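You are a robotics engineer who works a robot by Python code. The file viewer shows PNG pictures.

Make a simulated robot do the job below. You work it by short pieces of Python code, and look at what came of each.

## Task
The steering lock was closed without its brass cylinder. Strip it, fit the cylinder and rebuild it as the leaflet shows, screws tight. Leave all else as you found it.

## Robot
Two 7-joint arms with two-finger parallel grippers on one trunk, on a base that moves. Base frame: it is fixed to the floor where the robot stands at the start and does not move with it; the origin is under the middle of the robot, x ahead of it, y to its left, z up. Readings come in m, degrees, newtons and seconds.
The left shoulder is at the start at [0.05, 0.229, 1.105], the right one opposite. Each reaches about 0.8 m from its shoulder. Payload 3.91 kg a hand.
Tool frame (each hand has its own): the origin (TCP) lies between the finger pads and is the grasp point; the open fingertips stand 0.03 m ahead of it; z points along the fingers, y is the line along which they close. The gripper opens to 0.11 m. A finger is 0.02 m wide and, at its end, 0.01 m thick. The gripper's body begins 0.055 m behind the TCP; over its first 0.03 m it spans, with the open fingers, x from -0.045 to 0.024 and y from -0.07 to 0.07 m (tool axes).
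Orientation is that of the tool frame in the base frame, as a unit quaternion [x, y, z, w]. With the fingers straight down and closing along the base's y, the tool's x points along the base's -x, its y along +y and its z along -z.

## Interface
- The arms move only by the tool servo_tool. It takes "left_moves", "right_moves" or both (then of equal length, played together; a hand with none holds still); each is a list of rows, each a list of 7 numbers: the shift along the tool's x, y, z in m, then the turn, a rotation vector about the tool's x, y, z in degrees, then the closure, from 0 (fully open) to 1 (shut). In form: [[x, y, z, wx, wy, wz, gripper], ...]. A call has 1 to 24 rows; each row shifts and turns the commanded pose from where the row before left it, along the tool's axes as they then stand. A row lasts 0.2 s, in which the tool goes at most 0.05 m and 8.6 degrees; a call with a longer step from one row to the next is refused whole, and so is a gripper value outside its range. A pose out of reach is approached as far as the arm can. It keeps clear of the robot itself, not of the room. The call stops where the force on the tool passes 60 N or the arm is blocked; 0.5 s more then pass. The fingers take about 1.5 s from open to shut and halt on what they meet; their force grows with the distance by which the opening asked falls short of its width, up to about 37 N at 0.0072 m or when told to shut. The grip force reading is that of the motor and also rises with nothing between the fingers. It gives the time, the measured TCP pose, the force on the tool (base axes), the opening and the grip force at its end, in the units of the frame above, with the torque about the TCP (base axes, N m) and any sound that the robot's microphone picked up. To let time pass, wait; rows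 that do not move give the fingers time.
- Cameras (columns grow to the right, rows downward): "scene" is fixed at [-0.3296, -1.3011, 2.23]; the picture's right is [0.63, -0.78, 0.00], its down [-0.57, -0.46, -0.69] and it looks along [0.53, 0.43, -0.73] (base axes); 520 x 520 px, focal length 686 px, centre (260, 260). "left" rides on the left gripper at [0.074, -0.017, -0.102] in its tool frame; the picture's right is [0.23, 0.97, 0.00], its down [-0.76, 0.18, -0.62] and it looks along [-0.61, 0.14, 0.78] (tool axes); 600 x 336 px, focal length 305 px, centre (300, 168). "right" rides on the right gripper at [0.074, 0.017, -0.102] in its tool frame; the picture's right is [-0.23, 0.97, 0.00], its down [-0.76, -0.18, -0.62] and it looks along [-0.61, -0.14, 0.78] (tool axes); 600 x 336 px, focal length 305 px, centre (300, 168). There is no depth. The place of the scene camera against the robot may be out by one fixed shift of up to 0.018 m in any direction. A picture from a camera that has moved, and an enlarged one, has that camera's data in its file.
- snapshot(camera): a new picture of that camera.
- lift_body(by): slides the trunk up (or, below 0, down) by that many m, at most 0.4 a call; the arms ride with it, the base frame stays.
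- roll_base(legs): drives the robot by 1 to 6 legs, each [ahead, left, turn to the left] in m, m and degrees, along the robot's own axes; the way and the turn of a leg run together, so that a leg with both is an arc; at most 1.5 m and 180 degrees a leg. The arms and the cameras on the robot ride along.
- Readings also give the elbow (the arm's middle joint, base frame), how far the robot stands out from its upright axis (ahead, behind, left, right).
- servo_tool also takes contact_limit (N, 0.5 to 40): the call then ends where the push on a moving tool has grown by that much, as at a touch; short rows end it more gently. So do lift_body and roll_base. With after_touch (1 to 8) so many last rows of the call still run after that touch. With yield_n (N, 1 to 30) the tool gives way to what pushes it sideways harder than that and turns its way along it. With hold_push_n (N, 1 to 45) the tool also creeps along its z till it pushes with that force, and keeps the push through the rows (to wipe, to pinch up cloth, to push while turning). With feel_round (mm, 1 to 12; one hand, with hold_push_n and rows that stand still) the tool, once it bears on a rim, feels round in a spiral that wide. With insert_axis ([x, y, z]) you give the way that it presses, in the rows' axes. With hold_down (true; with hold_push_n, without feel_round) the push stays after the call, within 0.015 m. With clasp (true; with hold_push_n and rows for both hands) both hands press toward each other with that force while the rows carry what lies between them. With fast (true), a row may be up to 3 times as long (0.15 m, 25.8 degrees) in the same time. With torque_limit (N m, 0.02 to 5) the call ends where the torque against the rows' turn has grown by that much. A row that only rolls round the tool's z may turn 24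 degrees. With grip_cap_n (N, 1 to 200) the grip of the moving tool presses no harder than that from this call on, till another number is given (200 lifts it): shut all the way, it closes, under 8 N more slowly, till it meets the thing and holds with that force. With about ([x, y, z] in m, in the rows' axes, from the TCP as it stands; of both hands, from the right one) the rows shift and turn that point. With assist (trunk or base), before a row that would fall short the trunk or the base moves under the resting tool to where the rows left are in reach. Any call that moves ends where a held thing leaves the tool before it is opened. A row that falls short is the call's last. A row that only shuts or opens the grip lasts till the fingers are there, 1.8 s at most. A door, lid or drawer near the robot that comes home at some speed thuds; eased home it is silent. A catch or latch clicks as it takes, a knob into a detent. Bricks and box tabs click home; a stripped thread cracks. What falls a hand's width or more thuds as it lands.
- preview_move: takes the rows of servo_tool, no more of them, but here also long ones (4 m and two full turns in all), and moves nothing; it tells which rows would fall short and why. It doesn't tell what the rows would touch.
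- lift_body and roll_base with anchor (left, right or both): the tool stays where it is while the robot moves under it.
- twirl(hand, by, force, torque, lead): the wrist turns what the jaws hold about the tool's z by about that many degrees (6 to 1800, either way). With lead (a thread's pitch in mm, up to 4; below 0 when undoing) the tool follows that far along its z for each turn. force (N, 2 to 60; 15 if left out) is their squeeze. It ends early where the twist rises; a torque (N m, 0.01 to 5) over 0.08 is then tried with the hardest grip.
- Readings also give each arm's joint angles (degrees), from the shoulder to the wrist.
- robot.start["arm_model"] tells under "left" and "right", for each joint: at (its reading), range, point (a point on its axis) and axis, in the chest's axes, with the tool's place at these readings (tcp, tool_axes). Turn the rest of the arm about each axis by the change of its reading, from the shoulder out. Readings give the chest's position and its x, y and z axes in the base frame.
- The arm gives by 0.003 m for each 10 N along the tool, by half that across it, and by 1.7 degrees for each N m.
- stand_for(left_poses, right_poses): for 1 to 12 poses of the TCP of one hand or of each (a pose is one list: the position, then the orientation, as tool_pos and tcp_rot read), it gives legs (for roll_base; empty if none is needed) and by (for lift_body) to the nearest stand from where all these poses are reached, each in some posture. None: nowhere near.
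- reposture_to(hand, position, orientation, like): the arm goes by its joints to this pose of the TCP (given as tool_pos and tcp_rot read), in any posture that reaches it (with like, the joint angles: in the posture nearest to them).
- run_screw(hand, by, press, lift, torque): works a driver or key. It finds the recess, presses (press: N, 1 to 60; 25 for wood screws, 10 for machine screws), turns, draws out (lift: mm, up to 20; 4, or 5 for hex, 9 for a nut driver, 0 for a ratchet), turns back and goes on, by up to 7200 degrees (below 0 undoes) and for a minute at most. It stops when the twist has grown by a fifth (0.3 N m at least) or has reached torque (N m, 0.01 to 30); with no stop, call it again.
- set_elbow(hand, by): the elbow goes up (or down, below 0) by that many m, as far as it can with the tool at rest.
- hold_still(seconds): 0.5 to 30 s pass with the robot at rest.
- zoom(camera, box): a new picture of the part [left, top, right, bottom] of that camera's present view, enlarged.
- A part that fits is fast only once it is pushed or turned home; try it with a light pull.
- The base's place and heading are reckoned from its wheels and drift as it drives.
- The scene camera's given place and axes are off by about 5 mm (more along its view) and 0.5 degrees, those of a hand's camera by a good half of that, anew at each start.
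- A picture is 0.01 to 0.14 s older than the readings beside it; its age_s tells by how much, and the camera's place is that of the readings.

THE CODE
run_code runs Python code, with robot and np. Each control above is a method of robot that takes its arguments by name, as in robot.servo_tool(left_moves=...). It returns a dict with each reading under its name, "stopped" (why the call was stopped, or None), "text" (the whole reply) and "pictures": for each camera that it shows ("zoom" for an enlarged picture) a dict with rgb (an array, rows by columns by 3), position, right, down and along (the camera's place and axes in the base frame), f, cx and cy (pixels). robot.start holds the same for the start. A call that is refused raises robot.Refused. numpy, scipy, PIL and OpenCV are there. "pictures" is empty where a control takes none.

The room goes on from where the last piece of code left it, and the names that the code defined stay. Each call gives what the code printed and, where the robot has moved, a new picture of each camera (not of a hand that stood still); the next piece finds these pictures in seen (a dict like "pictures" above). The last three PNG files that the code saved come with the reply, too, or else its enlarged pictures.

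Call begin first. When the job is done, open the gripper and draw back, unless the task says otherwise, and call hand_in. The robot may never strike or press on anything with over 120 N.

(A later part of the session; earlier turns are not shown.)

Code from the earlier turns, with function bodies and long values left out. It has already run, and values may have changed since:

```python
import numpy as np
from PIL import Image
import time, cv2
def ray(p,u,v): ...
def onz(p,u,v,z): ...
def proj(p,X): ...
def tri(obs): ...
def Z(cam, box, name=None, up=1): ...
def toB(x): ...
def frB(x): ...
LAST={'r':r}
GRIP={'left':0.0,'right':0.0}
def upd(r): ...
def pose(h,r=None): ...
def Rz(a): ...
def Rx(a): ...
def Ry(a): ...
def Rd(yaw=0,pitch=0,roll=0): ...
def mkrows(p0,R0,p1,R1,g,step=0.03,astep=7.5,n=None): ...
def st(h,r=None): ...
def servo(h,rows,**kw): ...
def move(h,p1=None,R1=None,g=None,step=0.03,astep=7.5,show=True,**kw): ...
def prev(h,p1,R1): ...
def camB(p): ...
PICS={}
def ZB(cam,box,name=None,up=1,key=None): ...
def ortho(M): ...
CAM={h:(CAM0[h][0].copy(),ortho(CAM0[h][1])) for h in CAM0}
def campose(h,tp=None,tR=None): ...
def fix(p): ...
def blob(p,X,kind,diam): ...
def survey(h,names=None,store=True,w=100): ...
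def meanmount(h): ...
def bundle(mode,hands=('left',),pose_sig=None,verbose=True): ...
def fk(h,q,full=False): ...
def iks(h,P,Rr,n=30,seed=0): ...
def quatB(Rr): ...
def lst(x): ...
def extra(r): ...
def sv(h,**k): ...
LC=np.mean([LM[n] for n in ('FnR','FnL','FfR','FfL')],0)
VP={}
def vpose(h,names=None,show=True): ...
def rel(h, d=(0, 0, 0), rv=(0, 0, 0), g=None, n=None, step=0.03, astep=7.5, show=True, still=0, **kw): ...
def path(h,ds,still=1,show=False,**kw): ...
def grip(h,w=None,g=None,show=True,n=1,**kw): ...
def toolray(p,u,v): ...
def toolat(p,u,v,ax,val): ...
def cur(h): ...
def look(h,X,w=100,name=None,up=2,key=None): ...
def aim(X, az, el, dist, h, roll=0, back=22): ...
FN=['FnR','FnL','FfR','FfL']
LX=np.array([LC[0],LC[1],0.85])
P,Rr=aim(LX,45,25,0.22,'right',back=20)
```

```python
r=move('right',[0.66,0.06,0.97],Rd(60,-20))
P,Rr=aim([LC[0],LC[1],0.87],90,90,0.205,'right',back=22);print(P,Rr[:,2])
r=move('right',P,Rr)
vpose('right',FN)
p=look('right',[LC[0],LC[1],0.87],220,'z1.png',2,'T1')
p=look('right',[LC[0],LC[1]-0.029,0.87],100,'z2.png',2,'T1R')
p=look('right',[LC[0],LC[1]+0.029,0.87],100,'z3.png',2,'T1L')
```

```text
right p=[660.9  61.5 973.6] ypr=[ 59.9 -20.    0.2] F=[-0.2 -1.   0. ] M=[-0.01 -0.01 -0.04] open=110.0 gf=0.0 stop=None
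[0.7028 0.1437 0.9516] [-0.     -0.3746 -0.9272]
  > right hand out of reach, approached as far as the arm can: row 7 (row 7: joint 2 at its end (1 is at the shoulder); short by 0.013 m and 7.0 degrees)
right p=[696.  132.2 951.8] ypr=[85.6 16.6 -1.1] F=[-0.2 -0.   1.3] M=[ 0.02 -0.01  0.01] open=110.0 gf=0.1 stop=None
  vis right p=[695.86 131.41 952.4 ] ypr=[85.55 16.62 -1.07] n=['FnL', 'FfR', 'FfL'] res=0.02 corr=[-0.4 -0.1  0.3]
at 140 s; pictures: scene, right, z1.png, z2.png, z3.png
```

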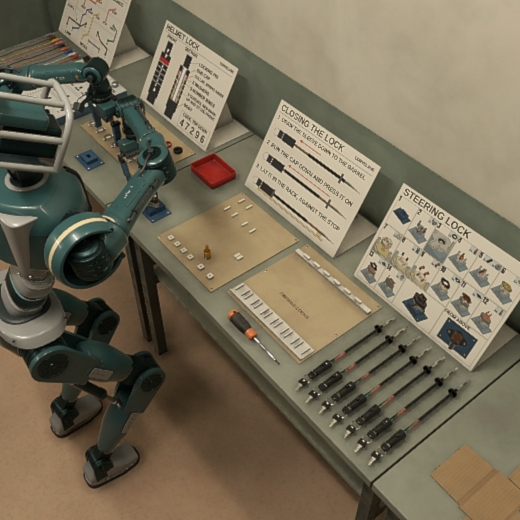

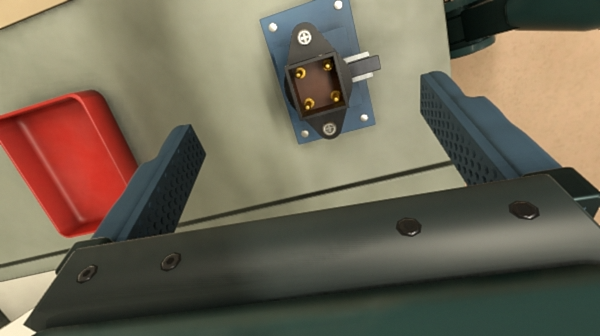

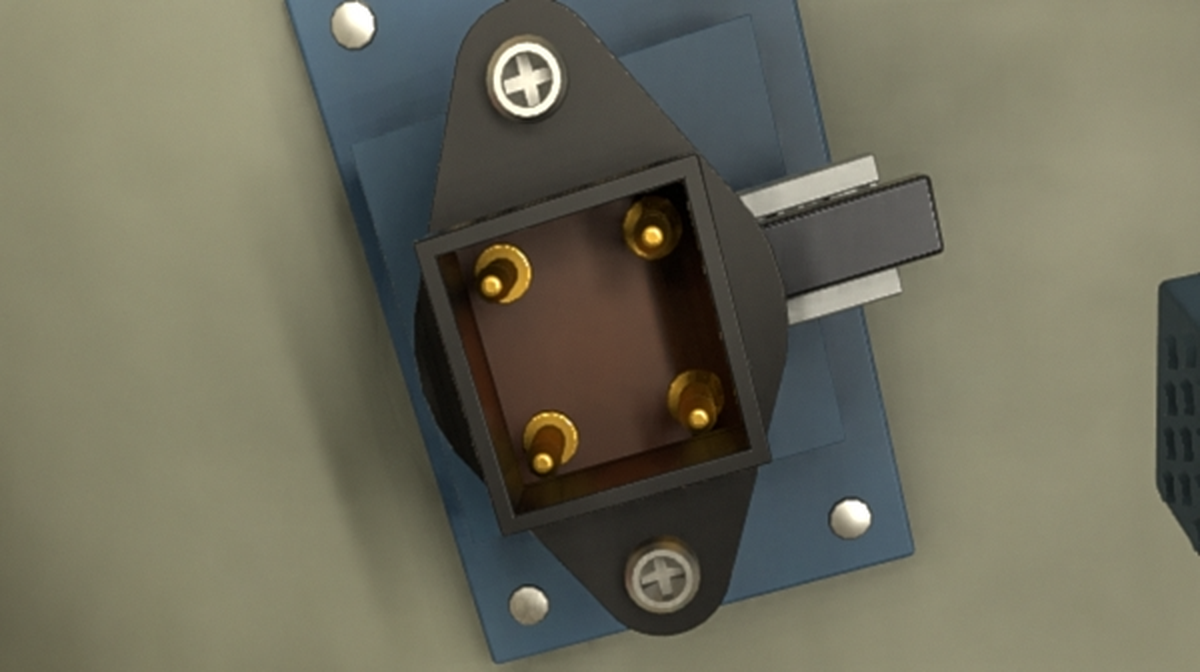

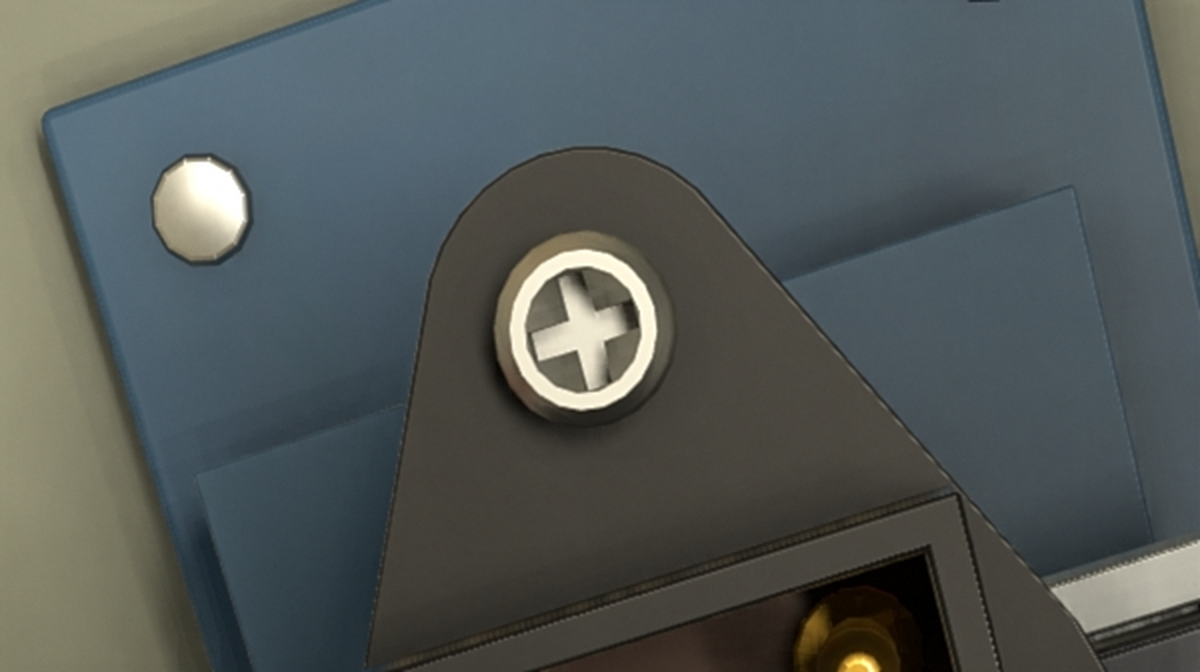

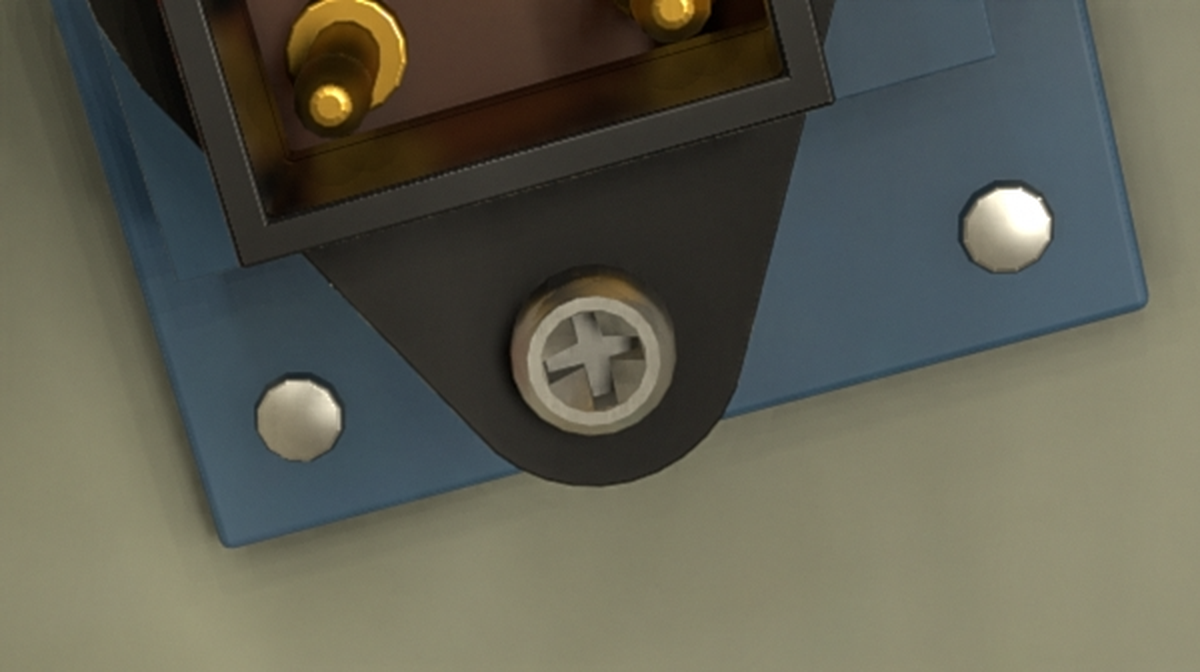

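```python
r=move('right',[0.68,0.0,0.99],Rd(90,0))
T=PICS['T1'];S=PICS['S1']
def mm(x): return np.round(np.asarray(x)*1000,2)
def rl(x): return mm(np.asarray(x)-[LC[0],LC[1],0])
print('shroud corner nR',*[ (rl(a),b*1000) for a,b in [tri([(T,699,155),(S,630,578)])]])
print('shroud corner nL',*[ (rl(a),b*1000) for a,b in [tri([(T,771,461),(S,857,597)])]])
print('sR',*[ (rl(a),b*1000) for a,b in [tri([(PICS['T1R'],583,330),(S,425,531)])]])
print('bolt',*[ (rl(a),b*1000) for a,b in [tri([(T,930,177),(S,848,77)])]], *[ (rl(a),b*1000) for a,b in [tri([(T,943,250),(S,913,100)])]])
print('rail',*[ (rl(a),b*1000) for a,b in [tri([(T,873,155),(S,773,55)])]])
print('block',*[ (rl(a),b*1000) for a,b in [tri([(T,353,145),(S,205,192)])]])
def atuv(p,px,py,u,v):
    o,d=ray(p,px,py);t=((np.array([u,v])-o[:2])@d[:2])/(d[:2]@d[:2]);return o+d*t
print('shroud base',rl(atuv(S,607,446,LC[0]-.0155,LC[1]-.0165)))
zs=atuv(S,607,446,LC[0]-.0155,LC[1]-.0165)[2]
for uv in [(585,147),(430,280),(700,190),(370,660),(950,485)]: print(rl(onz(PICS['T1R'],*uv,zs)))
for uv in [(600,487),(737,390),(500,455)]: print(rl(onz(PICS['T1L'],*uv,zs)))
for uv in [(784,290),(414,320),(770,240)]: print(rl(onz(T,*uv,zs)))
X=onz(S,607,441,zs);print(rl(X))
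for nm,uv in (('shroud top',(607,441)),('brown top',(604,414)),('brown bot',(599,377)),('yel top',(580,241)),('yel bot',(577,213))): print(nm,rl(atuv(S,*uv,X[0],X[1])))
for nm,uv in (('flange top',(562,137)),('flange bot',(556,93))): print(nm,rl(atuv(S,*uv,X[0],X[1])))
```

```text
right p=[679.4  -1.4 989.6] ypr=[90.1 -0.3 -0.4] F=[ 0.2 -0.8 -0.7] M=[-0.01  0.01 -0.03] open=110.0 gf=0.0 stop=None
shroud corner nR (array([-15.48, -16.65, 885.51]), array([0.2, 0.2]))
shroud corner nL (array([-15.48,  16.61, 885.35]), array([0., 0.]))
sR (array([  0.19, -28.96, 875.49]), array([0., 0.]))
bolt (array([-43.26,  -4.68, 846.15]), array([0.1, 0.1])) (array([-43.21,   4.46, 846.25]), array([0., 0.]))
rail (array([-37.88,  -8.65, 841.59]), array([0.3, 0.3]))
block (array([ 29.67, -29.82, 821.58]), array([0.1, 0.1]))
shroud base [-15.36 -16.65 871.7 ]
[ -1.99 -37.11 871.7 ]
[  7.21 -33.58 871.7 ]
[ -6.93 -33.59 871.7 ]
[ 15.64 -17.09 871.7 ]
[-15.42 -16.78 871.7 ]
[  1.84  37.24 871.7 ]
[ -6.95  33.77 871.7 ]
[  6.81  33.92 871.7 ]
[-21.63   0.72 871.7 ]
[ 20.51  -8.   871.7 ]
[-21.36  -5.05 871.7 ]
[-16.32 -17.48 871.7 ]
shroud top [-16.32 -17.48 871.7 ]
brown top [-16.45 -17.35 868.9 ]
brown bot [-16.57 -17.23 865.04]
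yel top [-16.96 -16.84 850.65]
yel bot [-17.1  -16.7  847.68]
flange top [-17.02 -16.78 839.37]
flange bot [-17.16 -16.64 834.59]
at 141 s; pictures: scene, right
```

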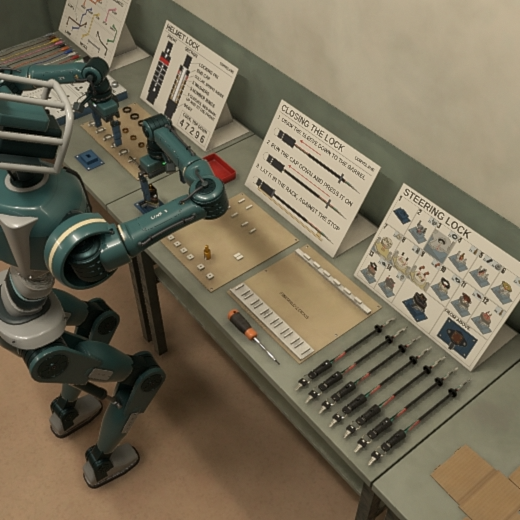

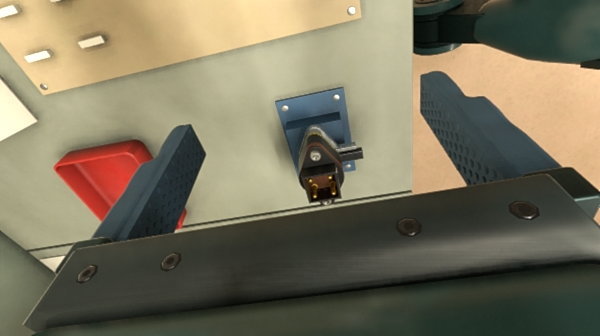

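```python
r=move('right',[0.66,-0.30,0.97],Rd(45,0))
r=move('right',[0.62,-0.46,0.95],Rd(0,0))
print(r['right_joint angles'])
p=look('right',[0.62,-0.48,0.81],400,'z1.png',2,'D1')
r=move('right',[0.65,-0.40,0.95],Rd(20,20))
print(r['right_joint angles'])
p=look('right',[0.62,-0.48,0.81],400,'z2.png',2,'D2')
```

```text
right p=[ 658.6 -300.9  970.2] ypr=[44.9  0.   0.3] F=[ 0.4 -0.8 -0.2] M=[-0.03 -0.03  0.02] open=110.0 gf=0.0 stop=None
right p=[ 619.7 -457.9  950.2] ypr=[-0.3 -0.3 -0.3] F=[ 0.7 -0.3  0.2] M=[0.04 0.01 0.  ] open=110.0 gf=0.0 stop=None
[95.1, 94.1, -88.3, 115.1, 92.2, -96.3, 21.7]
right p=[ 649.4 -402.7  951.4] ypr=[20.5 20.1  0.3] F=[ 0.3 -0.   0.9] M=[-0.01 -0.    0.01] open=110.0 gf=0.2 stop=None
[92.7, 72.4, -90.0, 105.0, 96.5, -111.8, 13.6]
at 146 s; pictures: scene, right, z1.png, z2.png
```

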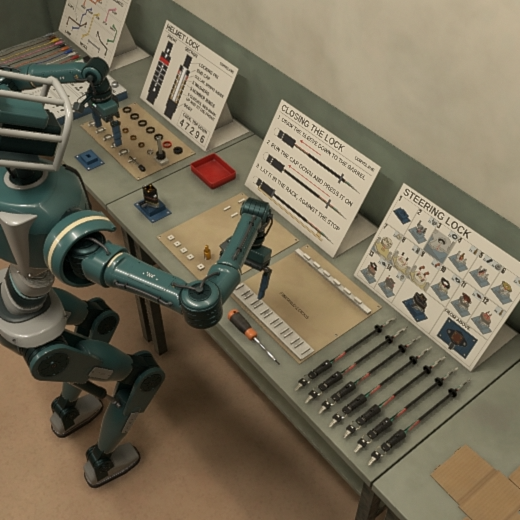

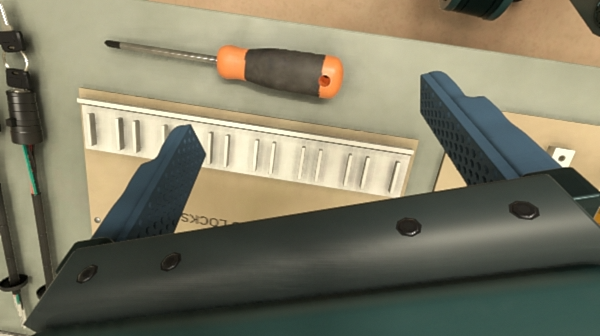

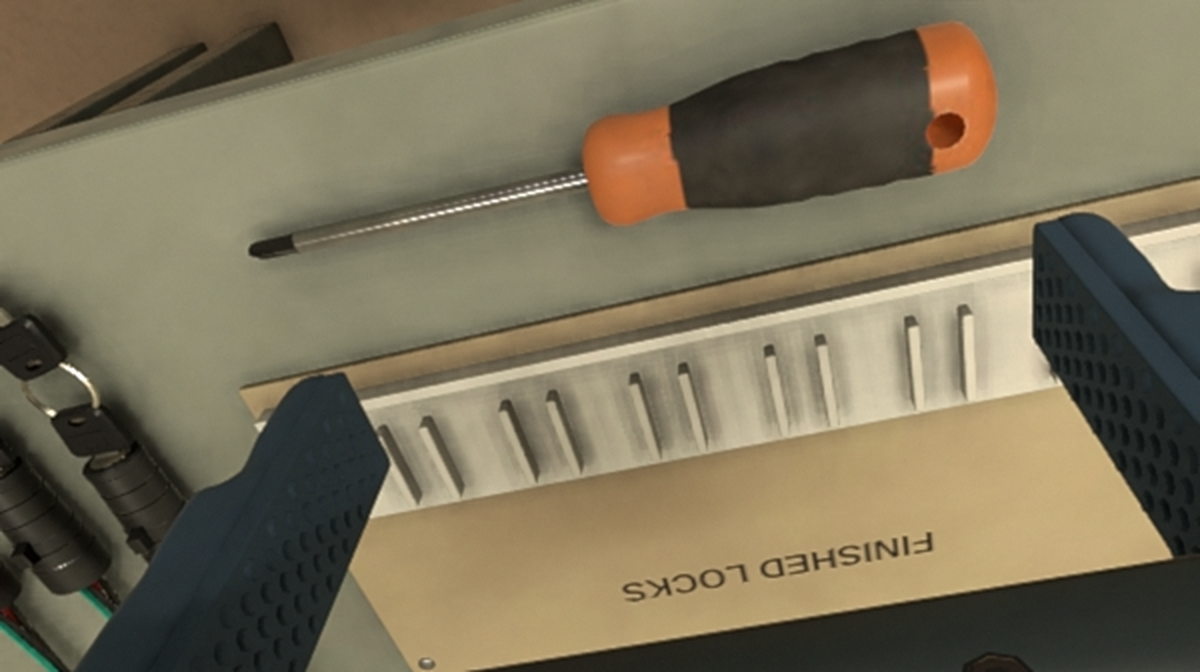

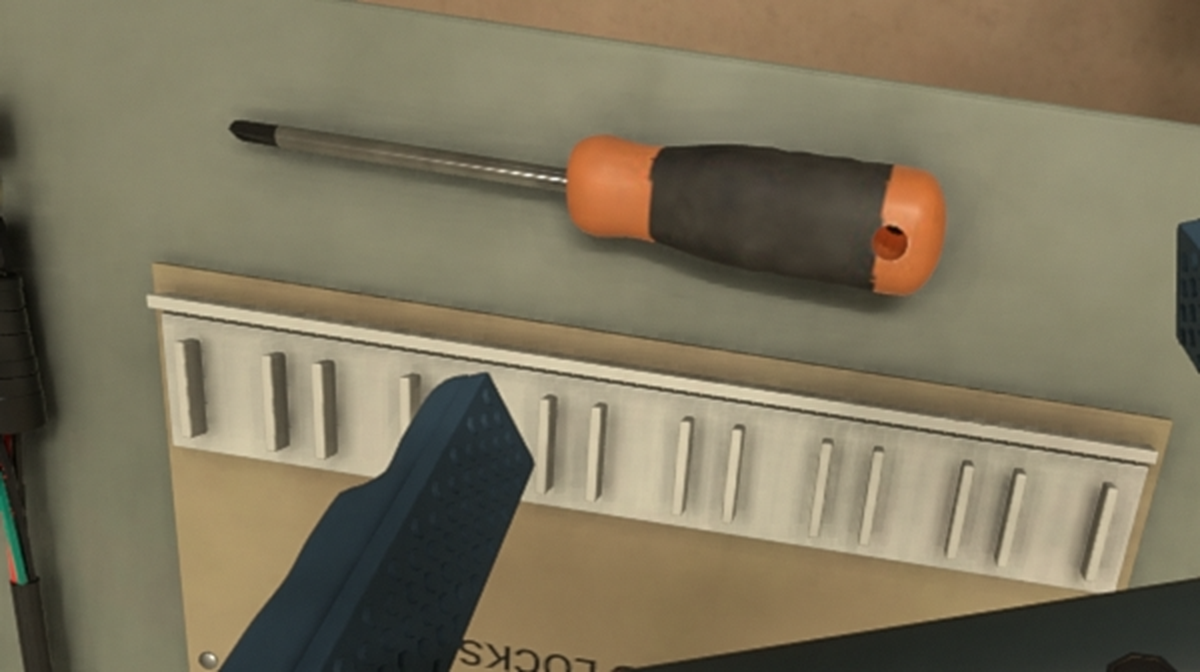

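```python
D1,D2=PICS['D1'],PICS['D2']
for nm,a,b in (('tip',(249,251),(229,128)),('tipband',(295,243),(276,135)),('hole',(945,130),(890,243)),('matc',(241,387),(153,263)),('screw',(427,663),(208,660))):
    X,res=tri([(D1,*a),(D2,*b)]);print(nm,mm(X),res*1000)
for z in (0.813,0.817):
    print(z)
    for nm,p,uv in (('front',D1,(587,178)),('end',D1,(996,92)),('front',D2,(568,181)),('end',D2,(945,231)),('w1',D2,(893,166)),('w2',D2,(872,290)),('m1',D2,(780,149)),('m2',D2,(765,272)),('n1',D2,(660,148)),('n2',D2,(650,241)),('c1',D2,(605,135)),('c2',D2,(597,236))):
        print(nm,mm(onz(p,*uv,z)))
print(mm(onz(D2,153,263,.803)),mm(onz(D2,1170,421,.803)),mm(onz(D2,340,0,.801)))
```

```text
tip [ 621.84 -584.48  809.04] [1.5 1.5]
tipband [ 621.72 -569.06  812.08] [1.4 1.4]
hole [ 624.6  -397.17  833.46] [0.9 0.9]
matc [ 663.13 -612.09  806.32] [1.9 1.9]
screw [ 795.27 -604.17  808.55] [1.7 1.7]
0.813
front [ 622.08 -483.95  813.  ]
end [ 625.   -379.47  813.  ]
front [ 622.65 -487.67  813.  ]
end [ 620.8 -383.5  813. ]
w1 [ 606.44 -400.21  813.  ]
w2 [ 639.19 -400.54  813.  ]
m1 [ 606.43 -430.75  813.  ]
m2 [ 638.76 -430.79  813.  ]
n1 [ 610.68 -463.02  813.  ]
n2 [ 635.17 -463.72  813.  ]
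c1 [ 609.49 -478.2   813.  ]
c2 [ 636.01 -478.7   813.  ]
0.817
front [ 620.82 -483.25  817.  ]
end [ 623.7  -380.51  817.  ]
front [ 622.52 -486.33  817.  ]
end [ 620.69 -383.76  817.  ]
w1 [ 606.55 -400.22  817.  ]
w2 [ 638.8  -400.54  817.  ]
m1 [ 606.54 -430.29  817.  ]
m2 [ 638.38 -430.33  817.  ]
n1 [ 610.73 -462.06  817.  ]
n2 [ 634.85 -462.75  817.  ]
c1 [ 609.56 -477.01  817.  ]
c2 [ 635.67 -477.5   817.  ]
[ 664.56 -617.05  803.  ] [ 664.47 -307.59  803.  ] [ 584.95 -557.72  801.  ]
at 146 s; pictures: none, as the robot has not moved
```

```python
SD=np.array([0.6225,-0.466,0.836])
grip('right',0.05,show=False)
r=move('right',SD+[0,0,0.07],Rd(90,0))
r=move('right',SD+[0,0,0.03],Rd(90,0))
print(r['right_joint angles'])
p=look('right',[0.6225,-0.466,0.816],300,'z1.png',2,'D3')
def mark(p,pts,name,lines=(),rad=4):
    im=np.ascontiguousarray(p['rgb']).copy()
    for X in pts:
        uv=proj(p,X);cv2.circle(im,(int(round(uv[0]*8)),int(round(uv[1]*8))),rad*8,(255,0,255),1,cv2.LINE_AA,3)
    for Ln in lines:
        uv=proj(p,np.array(Ln));cv2.polylines(im,[np.round((uv-0.5)*8).astype(np.int32)],False,(0,255,255),1,cv2.LINE_AA,3)
    Image.fromarray(im).save(name)
mark(p,[[0.6225,-0.466,0.816]],'z1.png',[[[0.6225,-0.52,0.814],[0.6225,-0.382,0.817]]])
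```

```text
right p=[ 624.9 -465.3  905.9] ypr=[90.   0.2 -0.3] F=[0.2 0.7 0.9] M=[0.03 0.01 0.  ] open=49.6 gf=0.0 stop=None
right p=[ 620.8 -467.6  865.4] ypr=[90.  -0.1  0.2] F=[ 0.5 -0.1 -0.1] M=[-0.02 -0.01 -0.03] open=49.6 gf=0.0 stop=None
[80.6, 93.8, -90.6, 112.8, 86.8, -80.7, -70.3]
at 151 s; pictures: scene, right, z1.png
```

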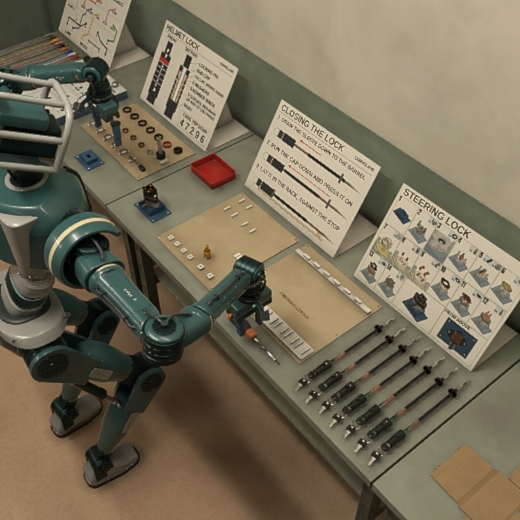

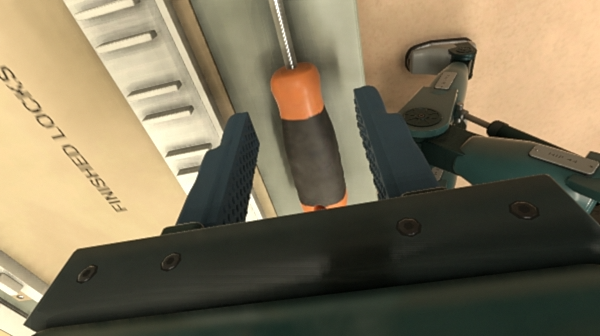

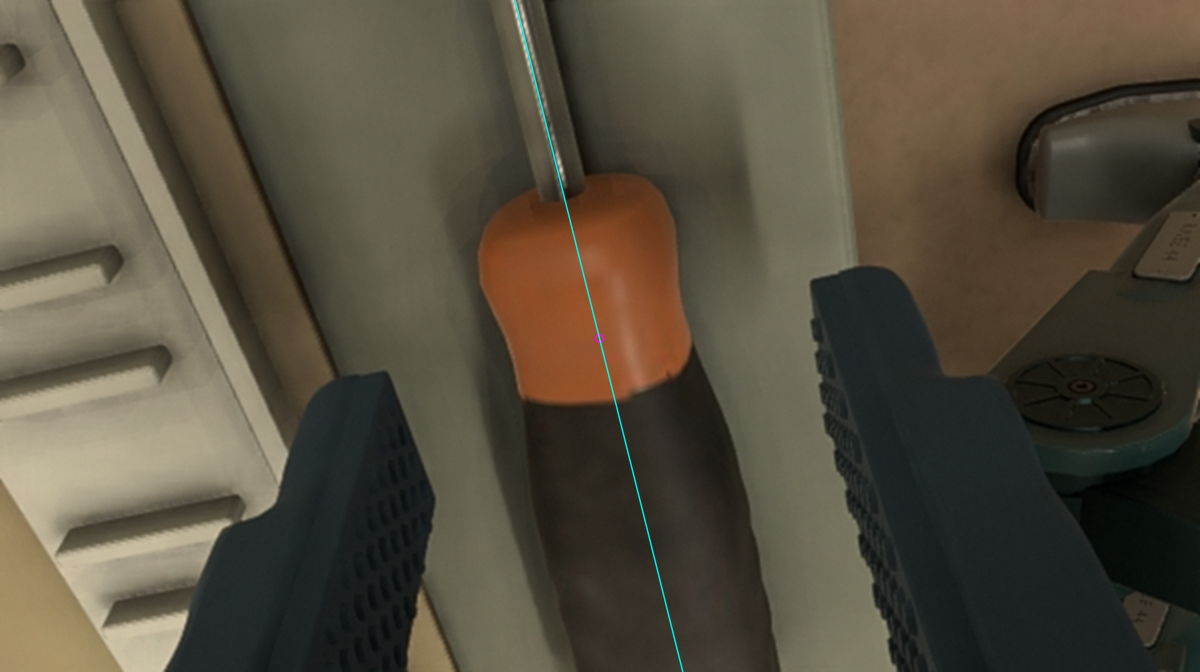

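```python
def move(h,p1=None,R1=None,g=None,step=0.03,astep=7.5,show=True,still=3,**kw):
    p0,R0=cur(h)
    if p1 is None: p1=p0
    if R1 is None: R1=R0
    if g is not None: GRIP[h]=g
    rows=mkrows(p0,R0,p1,R1,GRIP[h],step,astep)+[[0,0,0,0,0,0,GRIP[h]]]*still
    r=servo(h,rows,**kw)
    if show: print(st(h))
    return r
r=move('right',SD,Rd(90,0),step=0.01,contact_limit=5)
grip('right',0,grip_cap_n=200)
SDgrasp=pose('right')
r=rel('right',(0,0,0.05),step=0.015,still=3)
p=look('right',pose('right')[0]+[0,0,-0.02],300,'z1.png',2)
```

```text
right p=[ 622.5 -465.3  837.3] ypr=[90.  -0.1  0.2] F=[-0.   0.1  0. ] M=[ 0.03 -0.03  0.02] open=49.6 gf=0.0 stop=None
right p=[ 622.5 -465.3  837.5] ypr=[90.  -0.1  0.2] F=[ 0.6 -0.2 -0.4] M=[-0.05  0.02  0.01] open=26.4 gf=37.0 stop=None
right p=[ 622.8 -465.6  886.7] ypr=[90.  -0.1  0.2] F=[-0.1 -0.4 -0.2] M=[-0.02  0.01 -0.01] open=26.4 gf=37.3 stop=None
at 155 s; pictures: scene, right, z1.png
```

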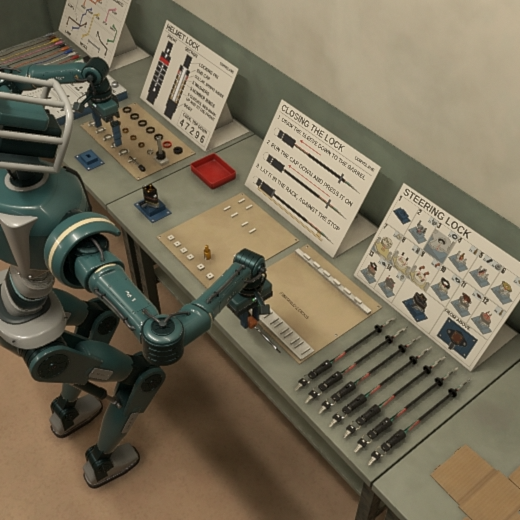

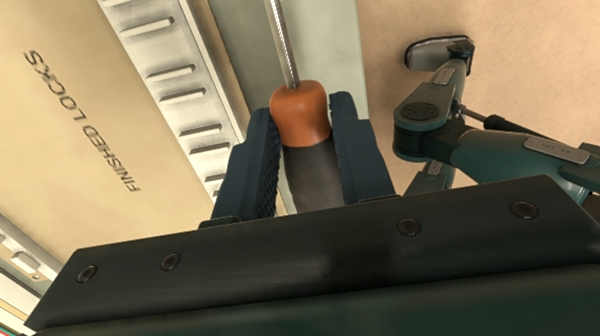

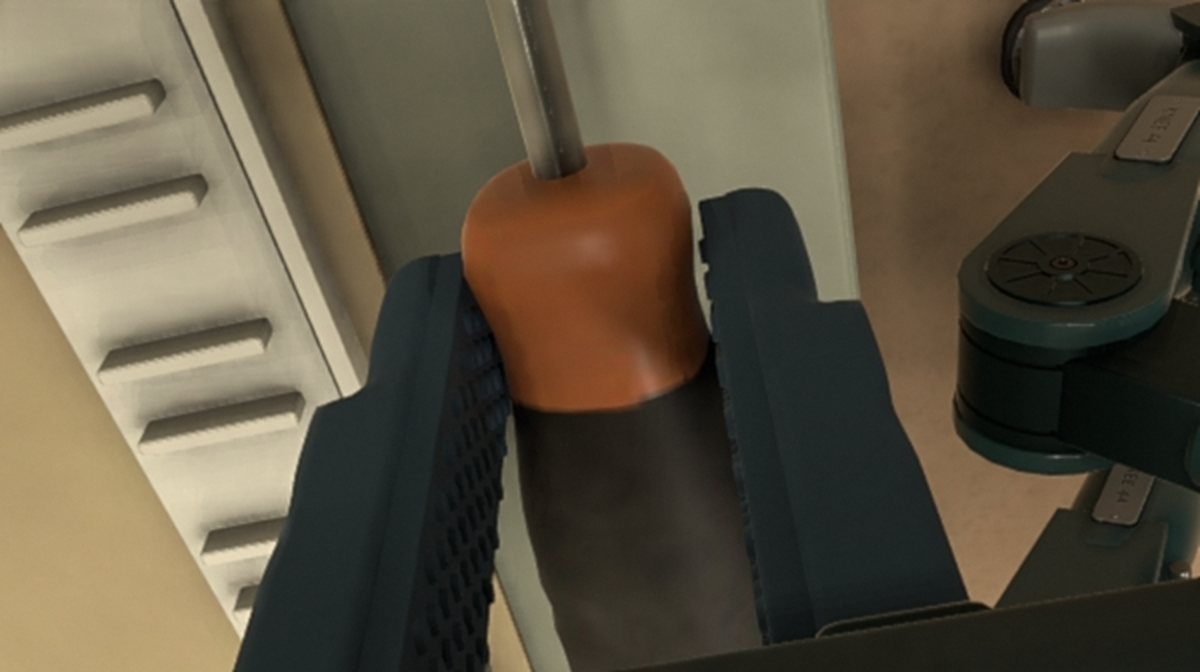

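```python
r=move('right',[0.63,-0.42,1.0],Rd(90,0))
r=move('right',[0.65,-0.14,1.05],Rd(90,0))
print(r['right_joint angles'])
r=move('left',[0.66,0.22,1.04],Rd(90,20));print(r['left_joint angles'])
prev('left',[0.65,0.04,1.03],Rd(90,90))
```

```text
right p=[ 630.2 -420.   999.9] ypr=[90.   0.4 -0.4] F=[ 0.6 -0.2 -0.8] M=[ 0.01 -0.03  0.  ] open=26.4 gf=37.4 stop=None
right p=[ 650.9 -138.9 1051.5] ypr=[89.8 -0.   0.4] F=[ 0.2  0.4 -0.8] M=[ 0.01 -0.01  0.03] open=26.4 gf=37.3 stop=None
[103.5, 40.1, -78.7, 115.4, 108.8, -103.2, -11.0]
left p=[ 659.3  219.5 1038.9] ypr=[90.3 19.8  0.4] F=[-0.1  0.9  0. ] M=[ 0.02 -0.01  0.  ] open=110.1 gf=0.0 stop=None
[107.9, 67.1, -88.7, 116.8, -62.9, 87.1, -37.7]
every row is in reach
at 163 s; pictures: scene, right, left
```

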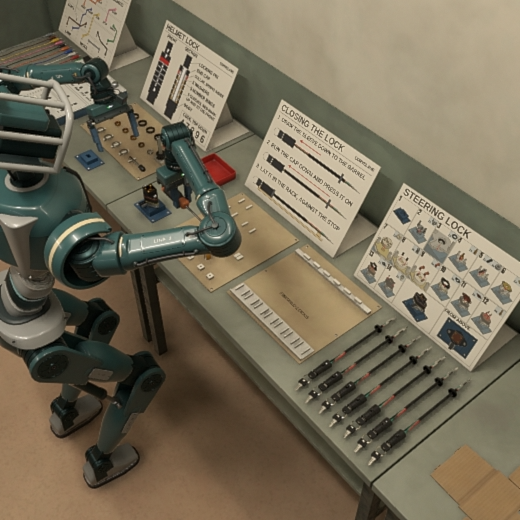

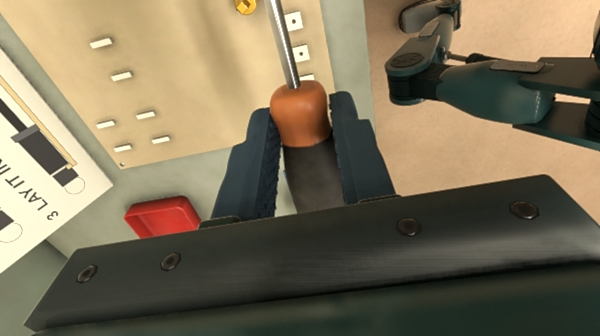

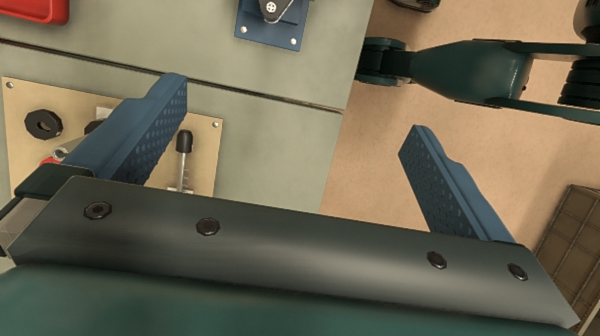

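```python
r=move('left',[0.65,0.02,1.03],Rd(90,90),g=0.5);print(r['left_joint angles'],toB(r['left_elbow']))
pr,Rr=pose('right')
ax=[pr+[0,0.084,-0.021],pr+[0,-0.119,-0.023]]
p=look('left',pr+[0,0.03,-0.02],300,'z1.png',2,'H1')
mark(p,ax,'z1.png',[ax])
p=Z('scene',[130,130,230,230],'z2.png',2)
```

```text
left p=[ 650.    20.8 1032.1] ypr=[-173.9   89.8   96.2] F=[ 0.4 -0.4 -0.2] M=[-0.02  0.04 -0.02] open=55.3 gf=0.1 stop=None
[61.3, 56.3, -71.5, 122.7, -22.8, 27.4, -82.3] [0.4993 0.4687 1.0194]
at 166 s; pictures: scene, left, z1.png, z2.png
```

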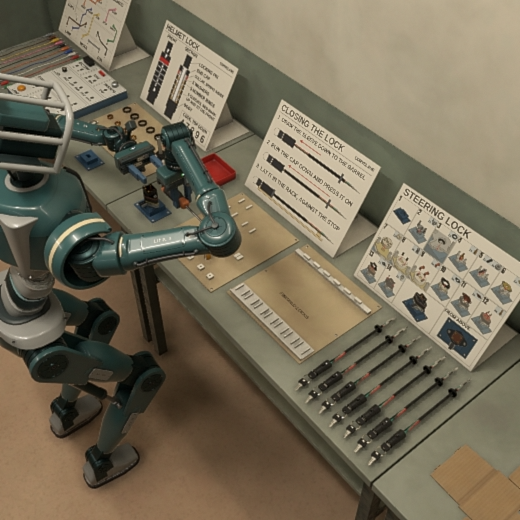

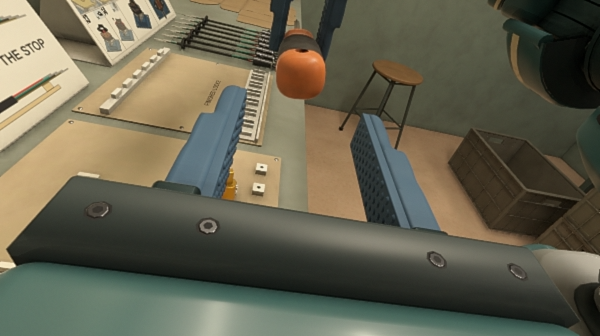

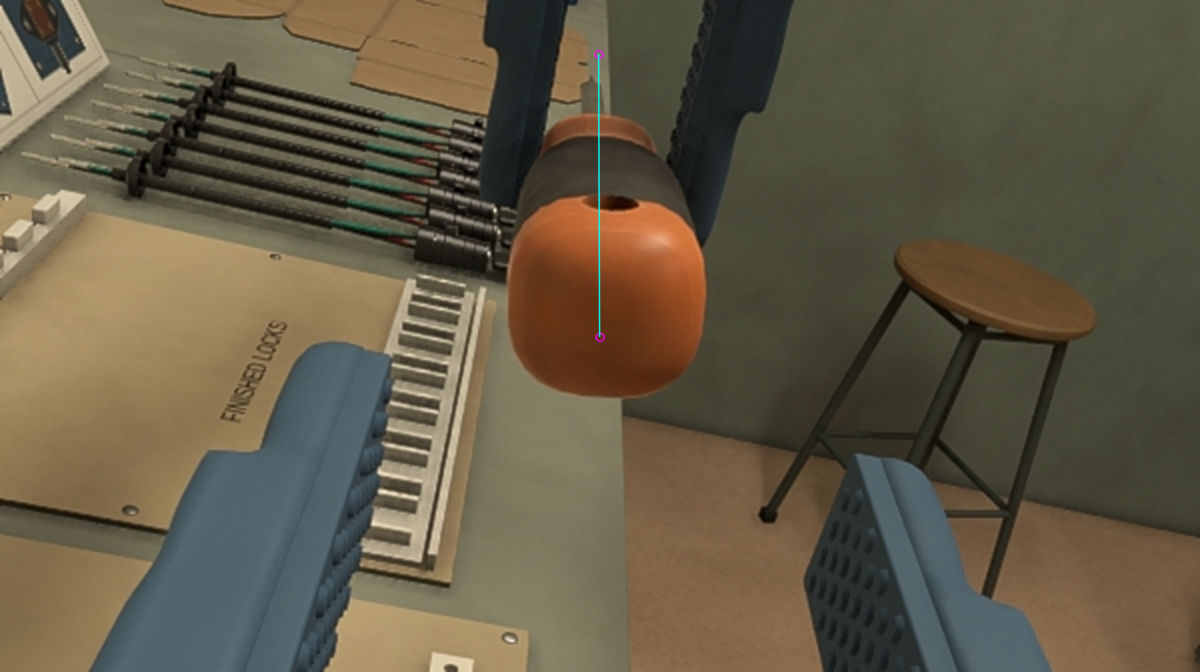

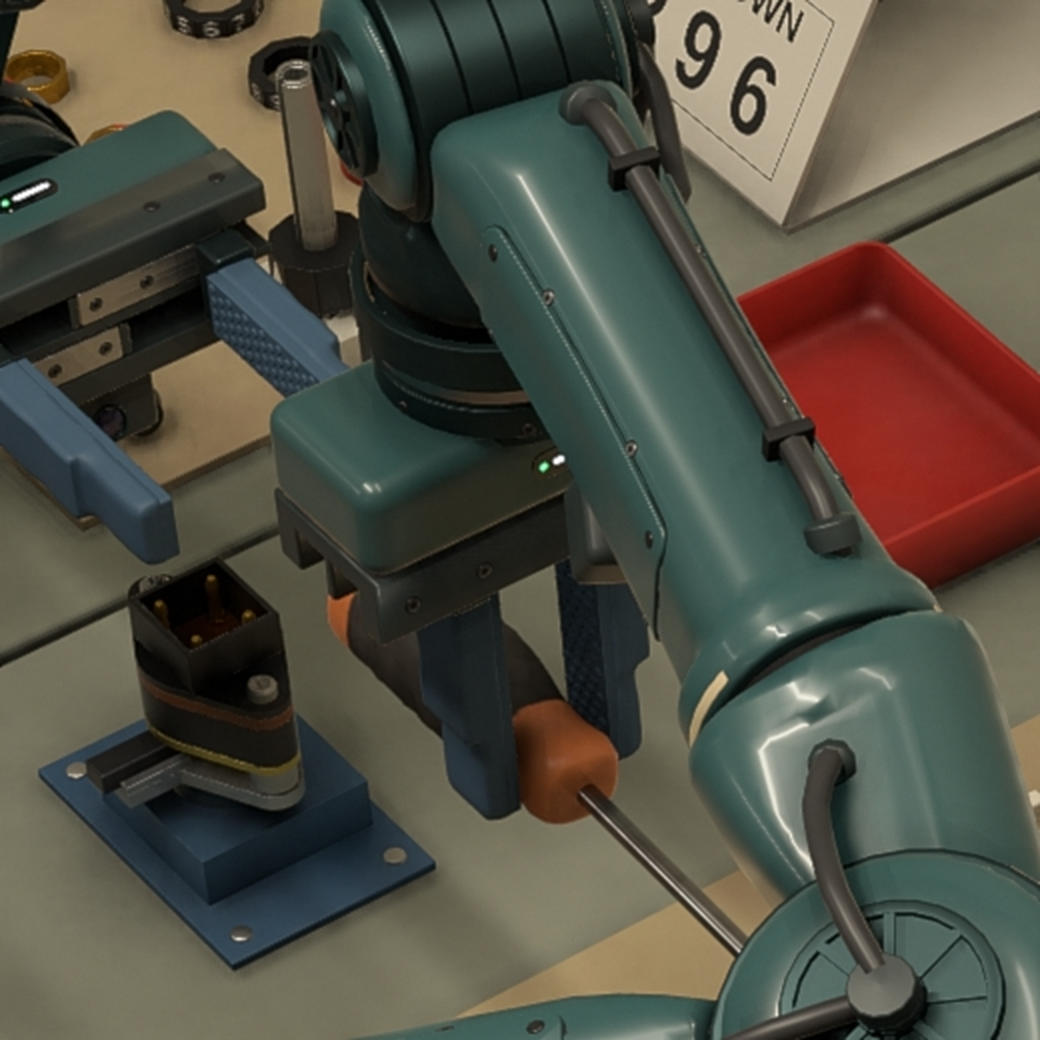

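```python
def atax(p,u,v,ax,val):
    o,d=ray(p,u,v);return o+d*(val-o[ax])/d[ax]
H=PICS['H1']
tip=atax(H,589,76,1,pr[1]-0.119)
print('tip',mm(tip-pr))
print('rear',mm(atax(H,607,297,1,pr[1]+0.073)-pr),'hole',mm(atax(H,611,202,1,pr[1]+0.069)-pr),'front top',mm(atax(H,602,114,1,pr[1]-0.012)-pr))
print('bottom',mm(atax(H,610,397,1,pr[1]+0.080)-pr),'sides',mm(atax(H,508,290,1,pr[1]+0.070)-pr),mm(atax(H,706,290,1,pr[1]+0.070)-pr))
print(mm(pr))
# second view from above
r=move('left',[0.65,0.0,1.06],Rd(90,75))
p=look('left',pr+[0,0.03,-0.02],300,'z1.png',2,'H2')
r=move('left',[0.615,0.01,1.03],Rz(20)@Rd(90,90))
p=look('left',pr+[0,0.0,-0.02],300,'z2.png',2,'H3')
```

```text
tip [   1.41 -119.    -29.25]
rear [ -0.69  73.   -18.77] hole [ 1.84 69.   -5.24] front top [  1.52 -12.   -12.55]
bottom [ -4.39  80.   -32.4 ] sides [ 15.04  70.   -22.45] [-16.46  70.   -15.09]
[ 650.89 -138.72 1051.4 ]
left p=[ 650.9   -1.8 1059.4] ypr=[90.2 75.2  0.1] F=[-0.4  0.1  0.1] M=[0.04 0.01 0.02] open=55.3 gf=0.1 stop=None
left p=[ 614.9   11.4 1028. ] ypr=[ -55.3   89.8 -165.5] F=[-0.5  0.1  0. ] M=[ 0.02 -0.07  0.  ] open=55.3 gf=0.0 stop=None
at 169 s; pictures: scene, left, z1.png, z2.png
```

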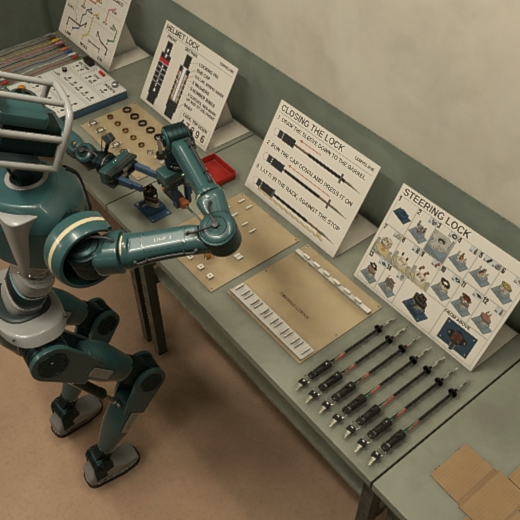

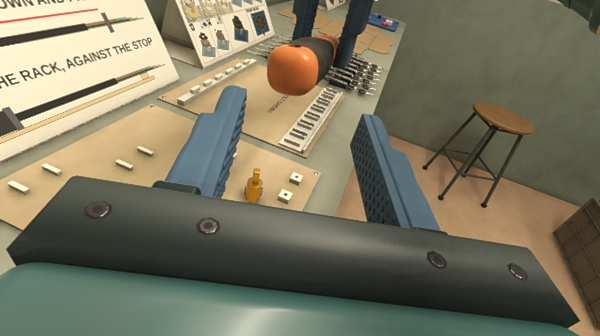

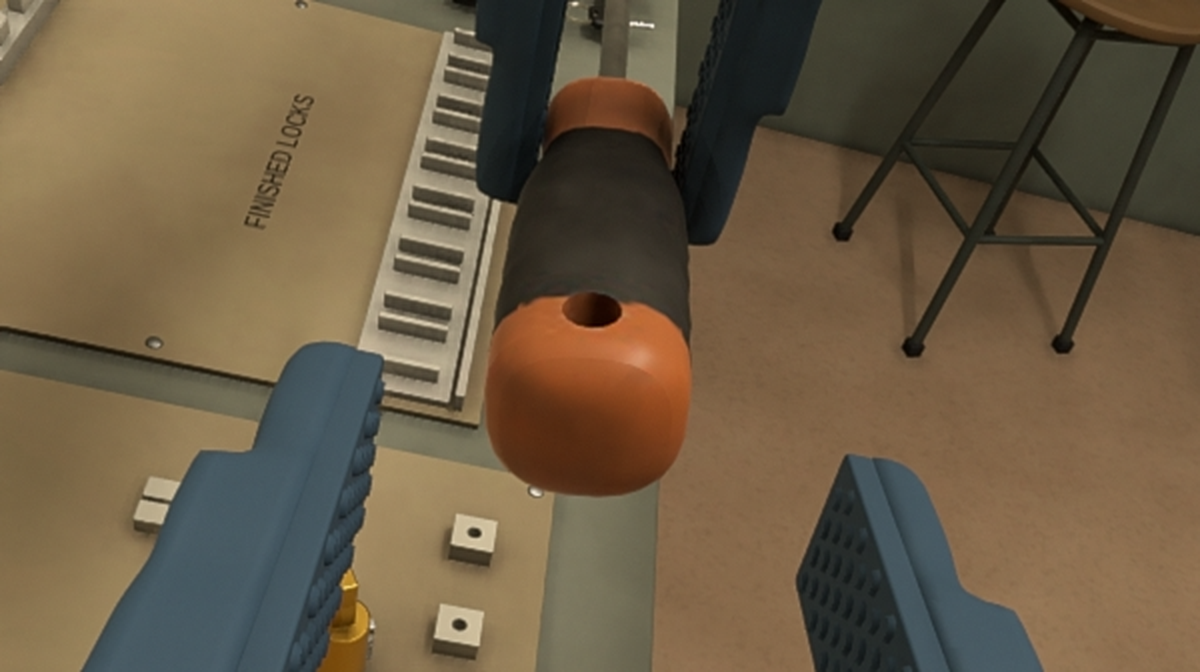

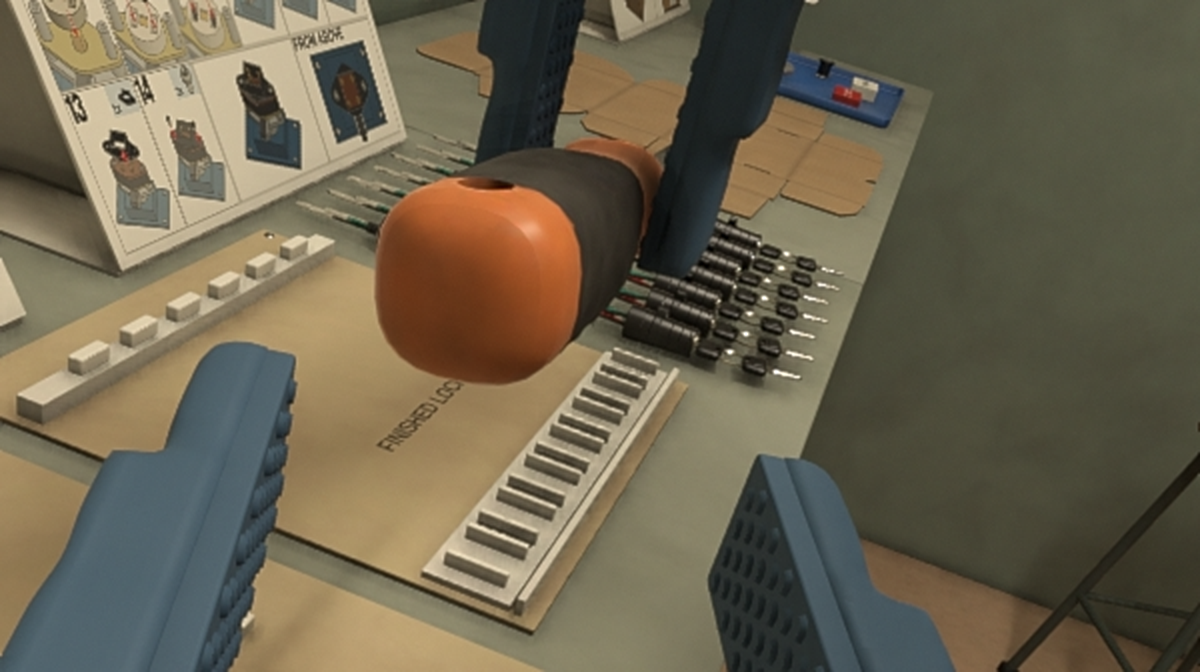

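```python
X,res=tri([(PICS['H1'],611,202),(PICS['H2'],592,310),(PICS['H3'],486,184)]);print(mm(X-pr),res*1000)
# silhouette fit of the handle's rear as a ball
for k,uv in (('H1',(607,297)),('H2',(589,396)),('H3',(479,283))): pass
X,res=tri([(PICS['H1'],607,297),(PICS['H2'],589,396),(PICS['H3'],479,283)]);print(mm(X-pr),res*1000)
print(mm(atax(PICS['H2'],613,77,1,pr[1]-0.015)-pr))
print(mm(toolat(PICS['D3'],560,197,2,0.05)))
```

```text
[ 2.26 67.33 -6.48] [0.9 0.5 1.1]
[ -0.57  69.17 -21.05] [0.9 0.4 1.1]
[  1.94 -15.   -12.84]
[18.5  -2.37 50.  ]
at 169 s; pictures: none, as the robot has not moved
```

```python
pr,Rr=pose('right')
RH=Rz(0.6)@Rd(90,87.5)
PH=pr+np.array([-0.0004,0.050,-0.0219])
r=move('left',PH-RH[:,2]*0.075,RH)
r=move('left',PH-RH[:,2]*0.03,RH,step=0.01,contact_limit=4)
r=move('left',PH,RH,step=0.01,contact_limit=4)
print(mm(pose('left')[0]-PH))
p=look('left',PH,300,'z1.png',2)
p=Z('scene',[140,150,210,220],'z2.png',2)
```

```text
left p=[ 649.3  -13.9 1033.2] ypr=[95.1 87.2  4.8] F=[-0.2  0.8 -0.5] M=[0.02 0.   0.01] open=55.3 gf=0.0 stop=None
left p=[ 650.6  -60.2 1032.2] ypr=[87.3 87.5 -3.5] F=[ 0.3  0.2 -0.7] M=[ 0.02  0.02 -0.02] open=55.3 gf=0.0 stop=None
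left p=[ 650.2  -87.5 1029.6] ypr=[87.3 87.5 -3.5] F=[ 0.4 -0.6  0.5] M=[ 0.   -0.01  0.04] open=55.3 gf=0.1 stop=None
[-0.43  1.2   0.1 ]
at 174 s; pictures: scene, left, z1.png, z2.png
```

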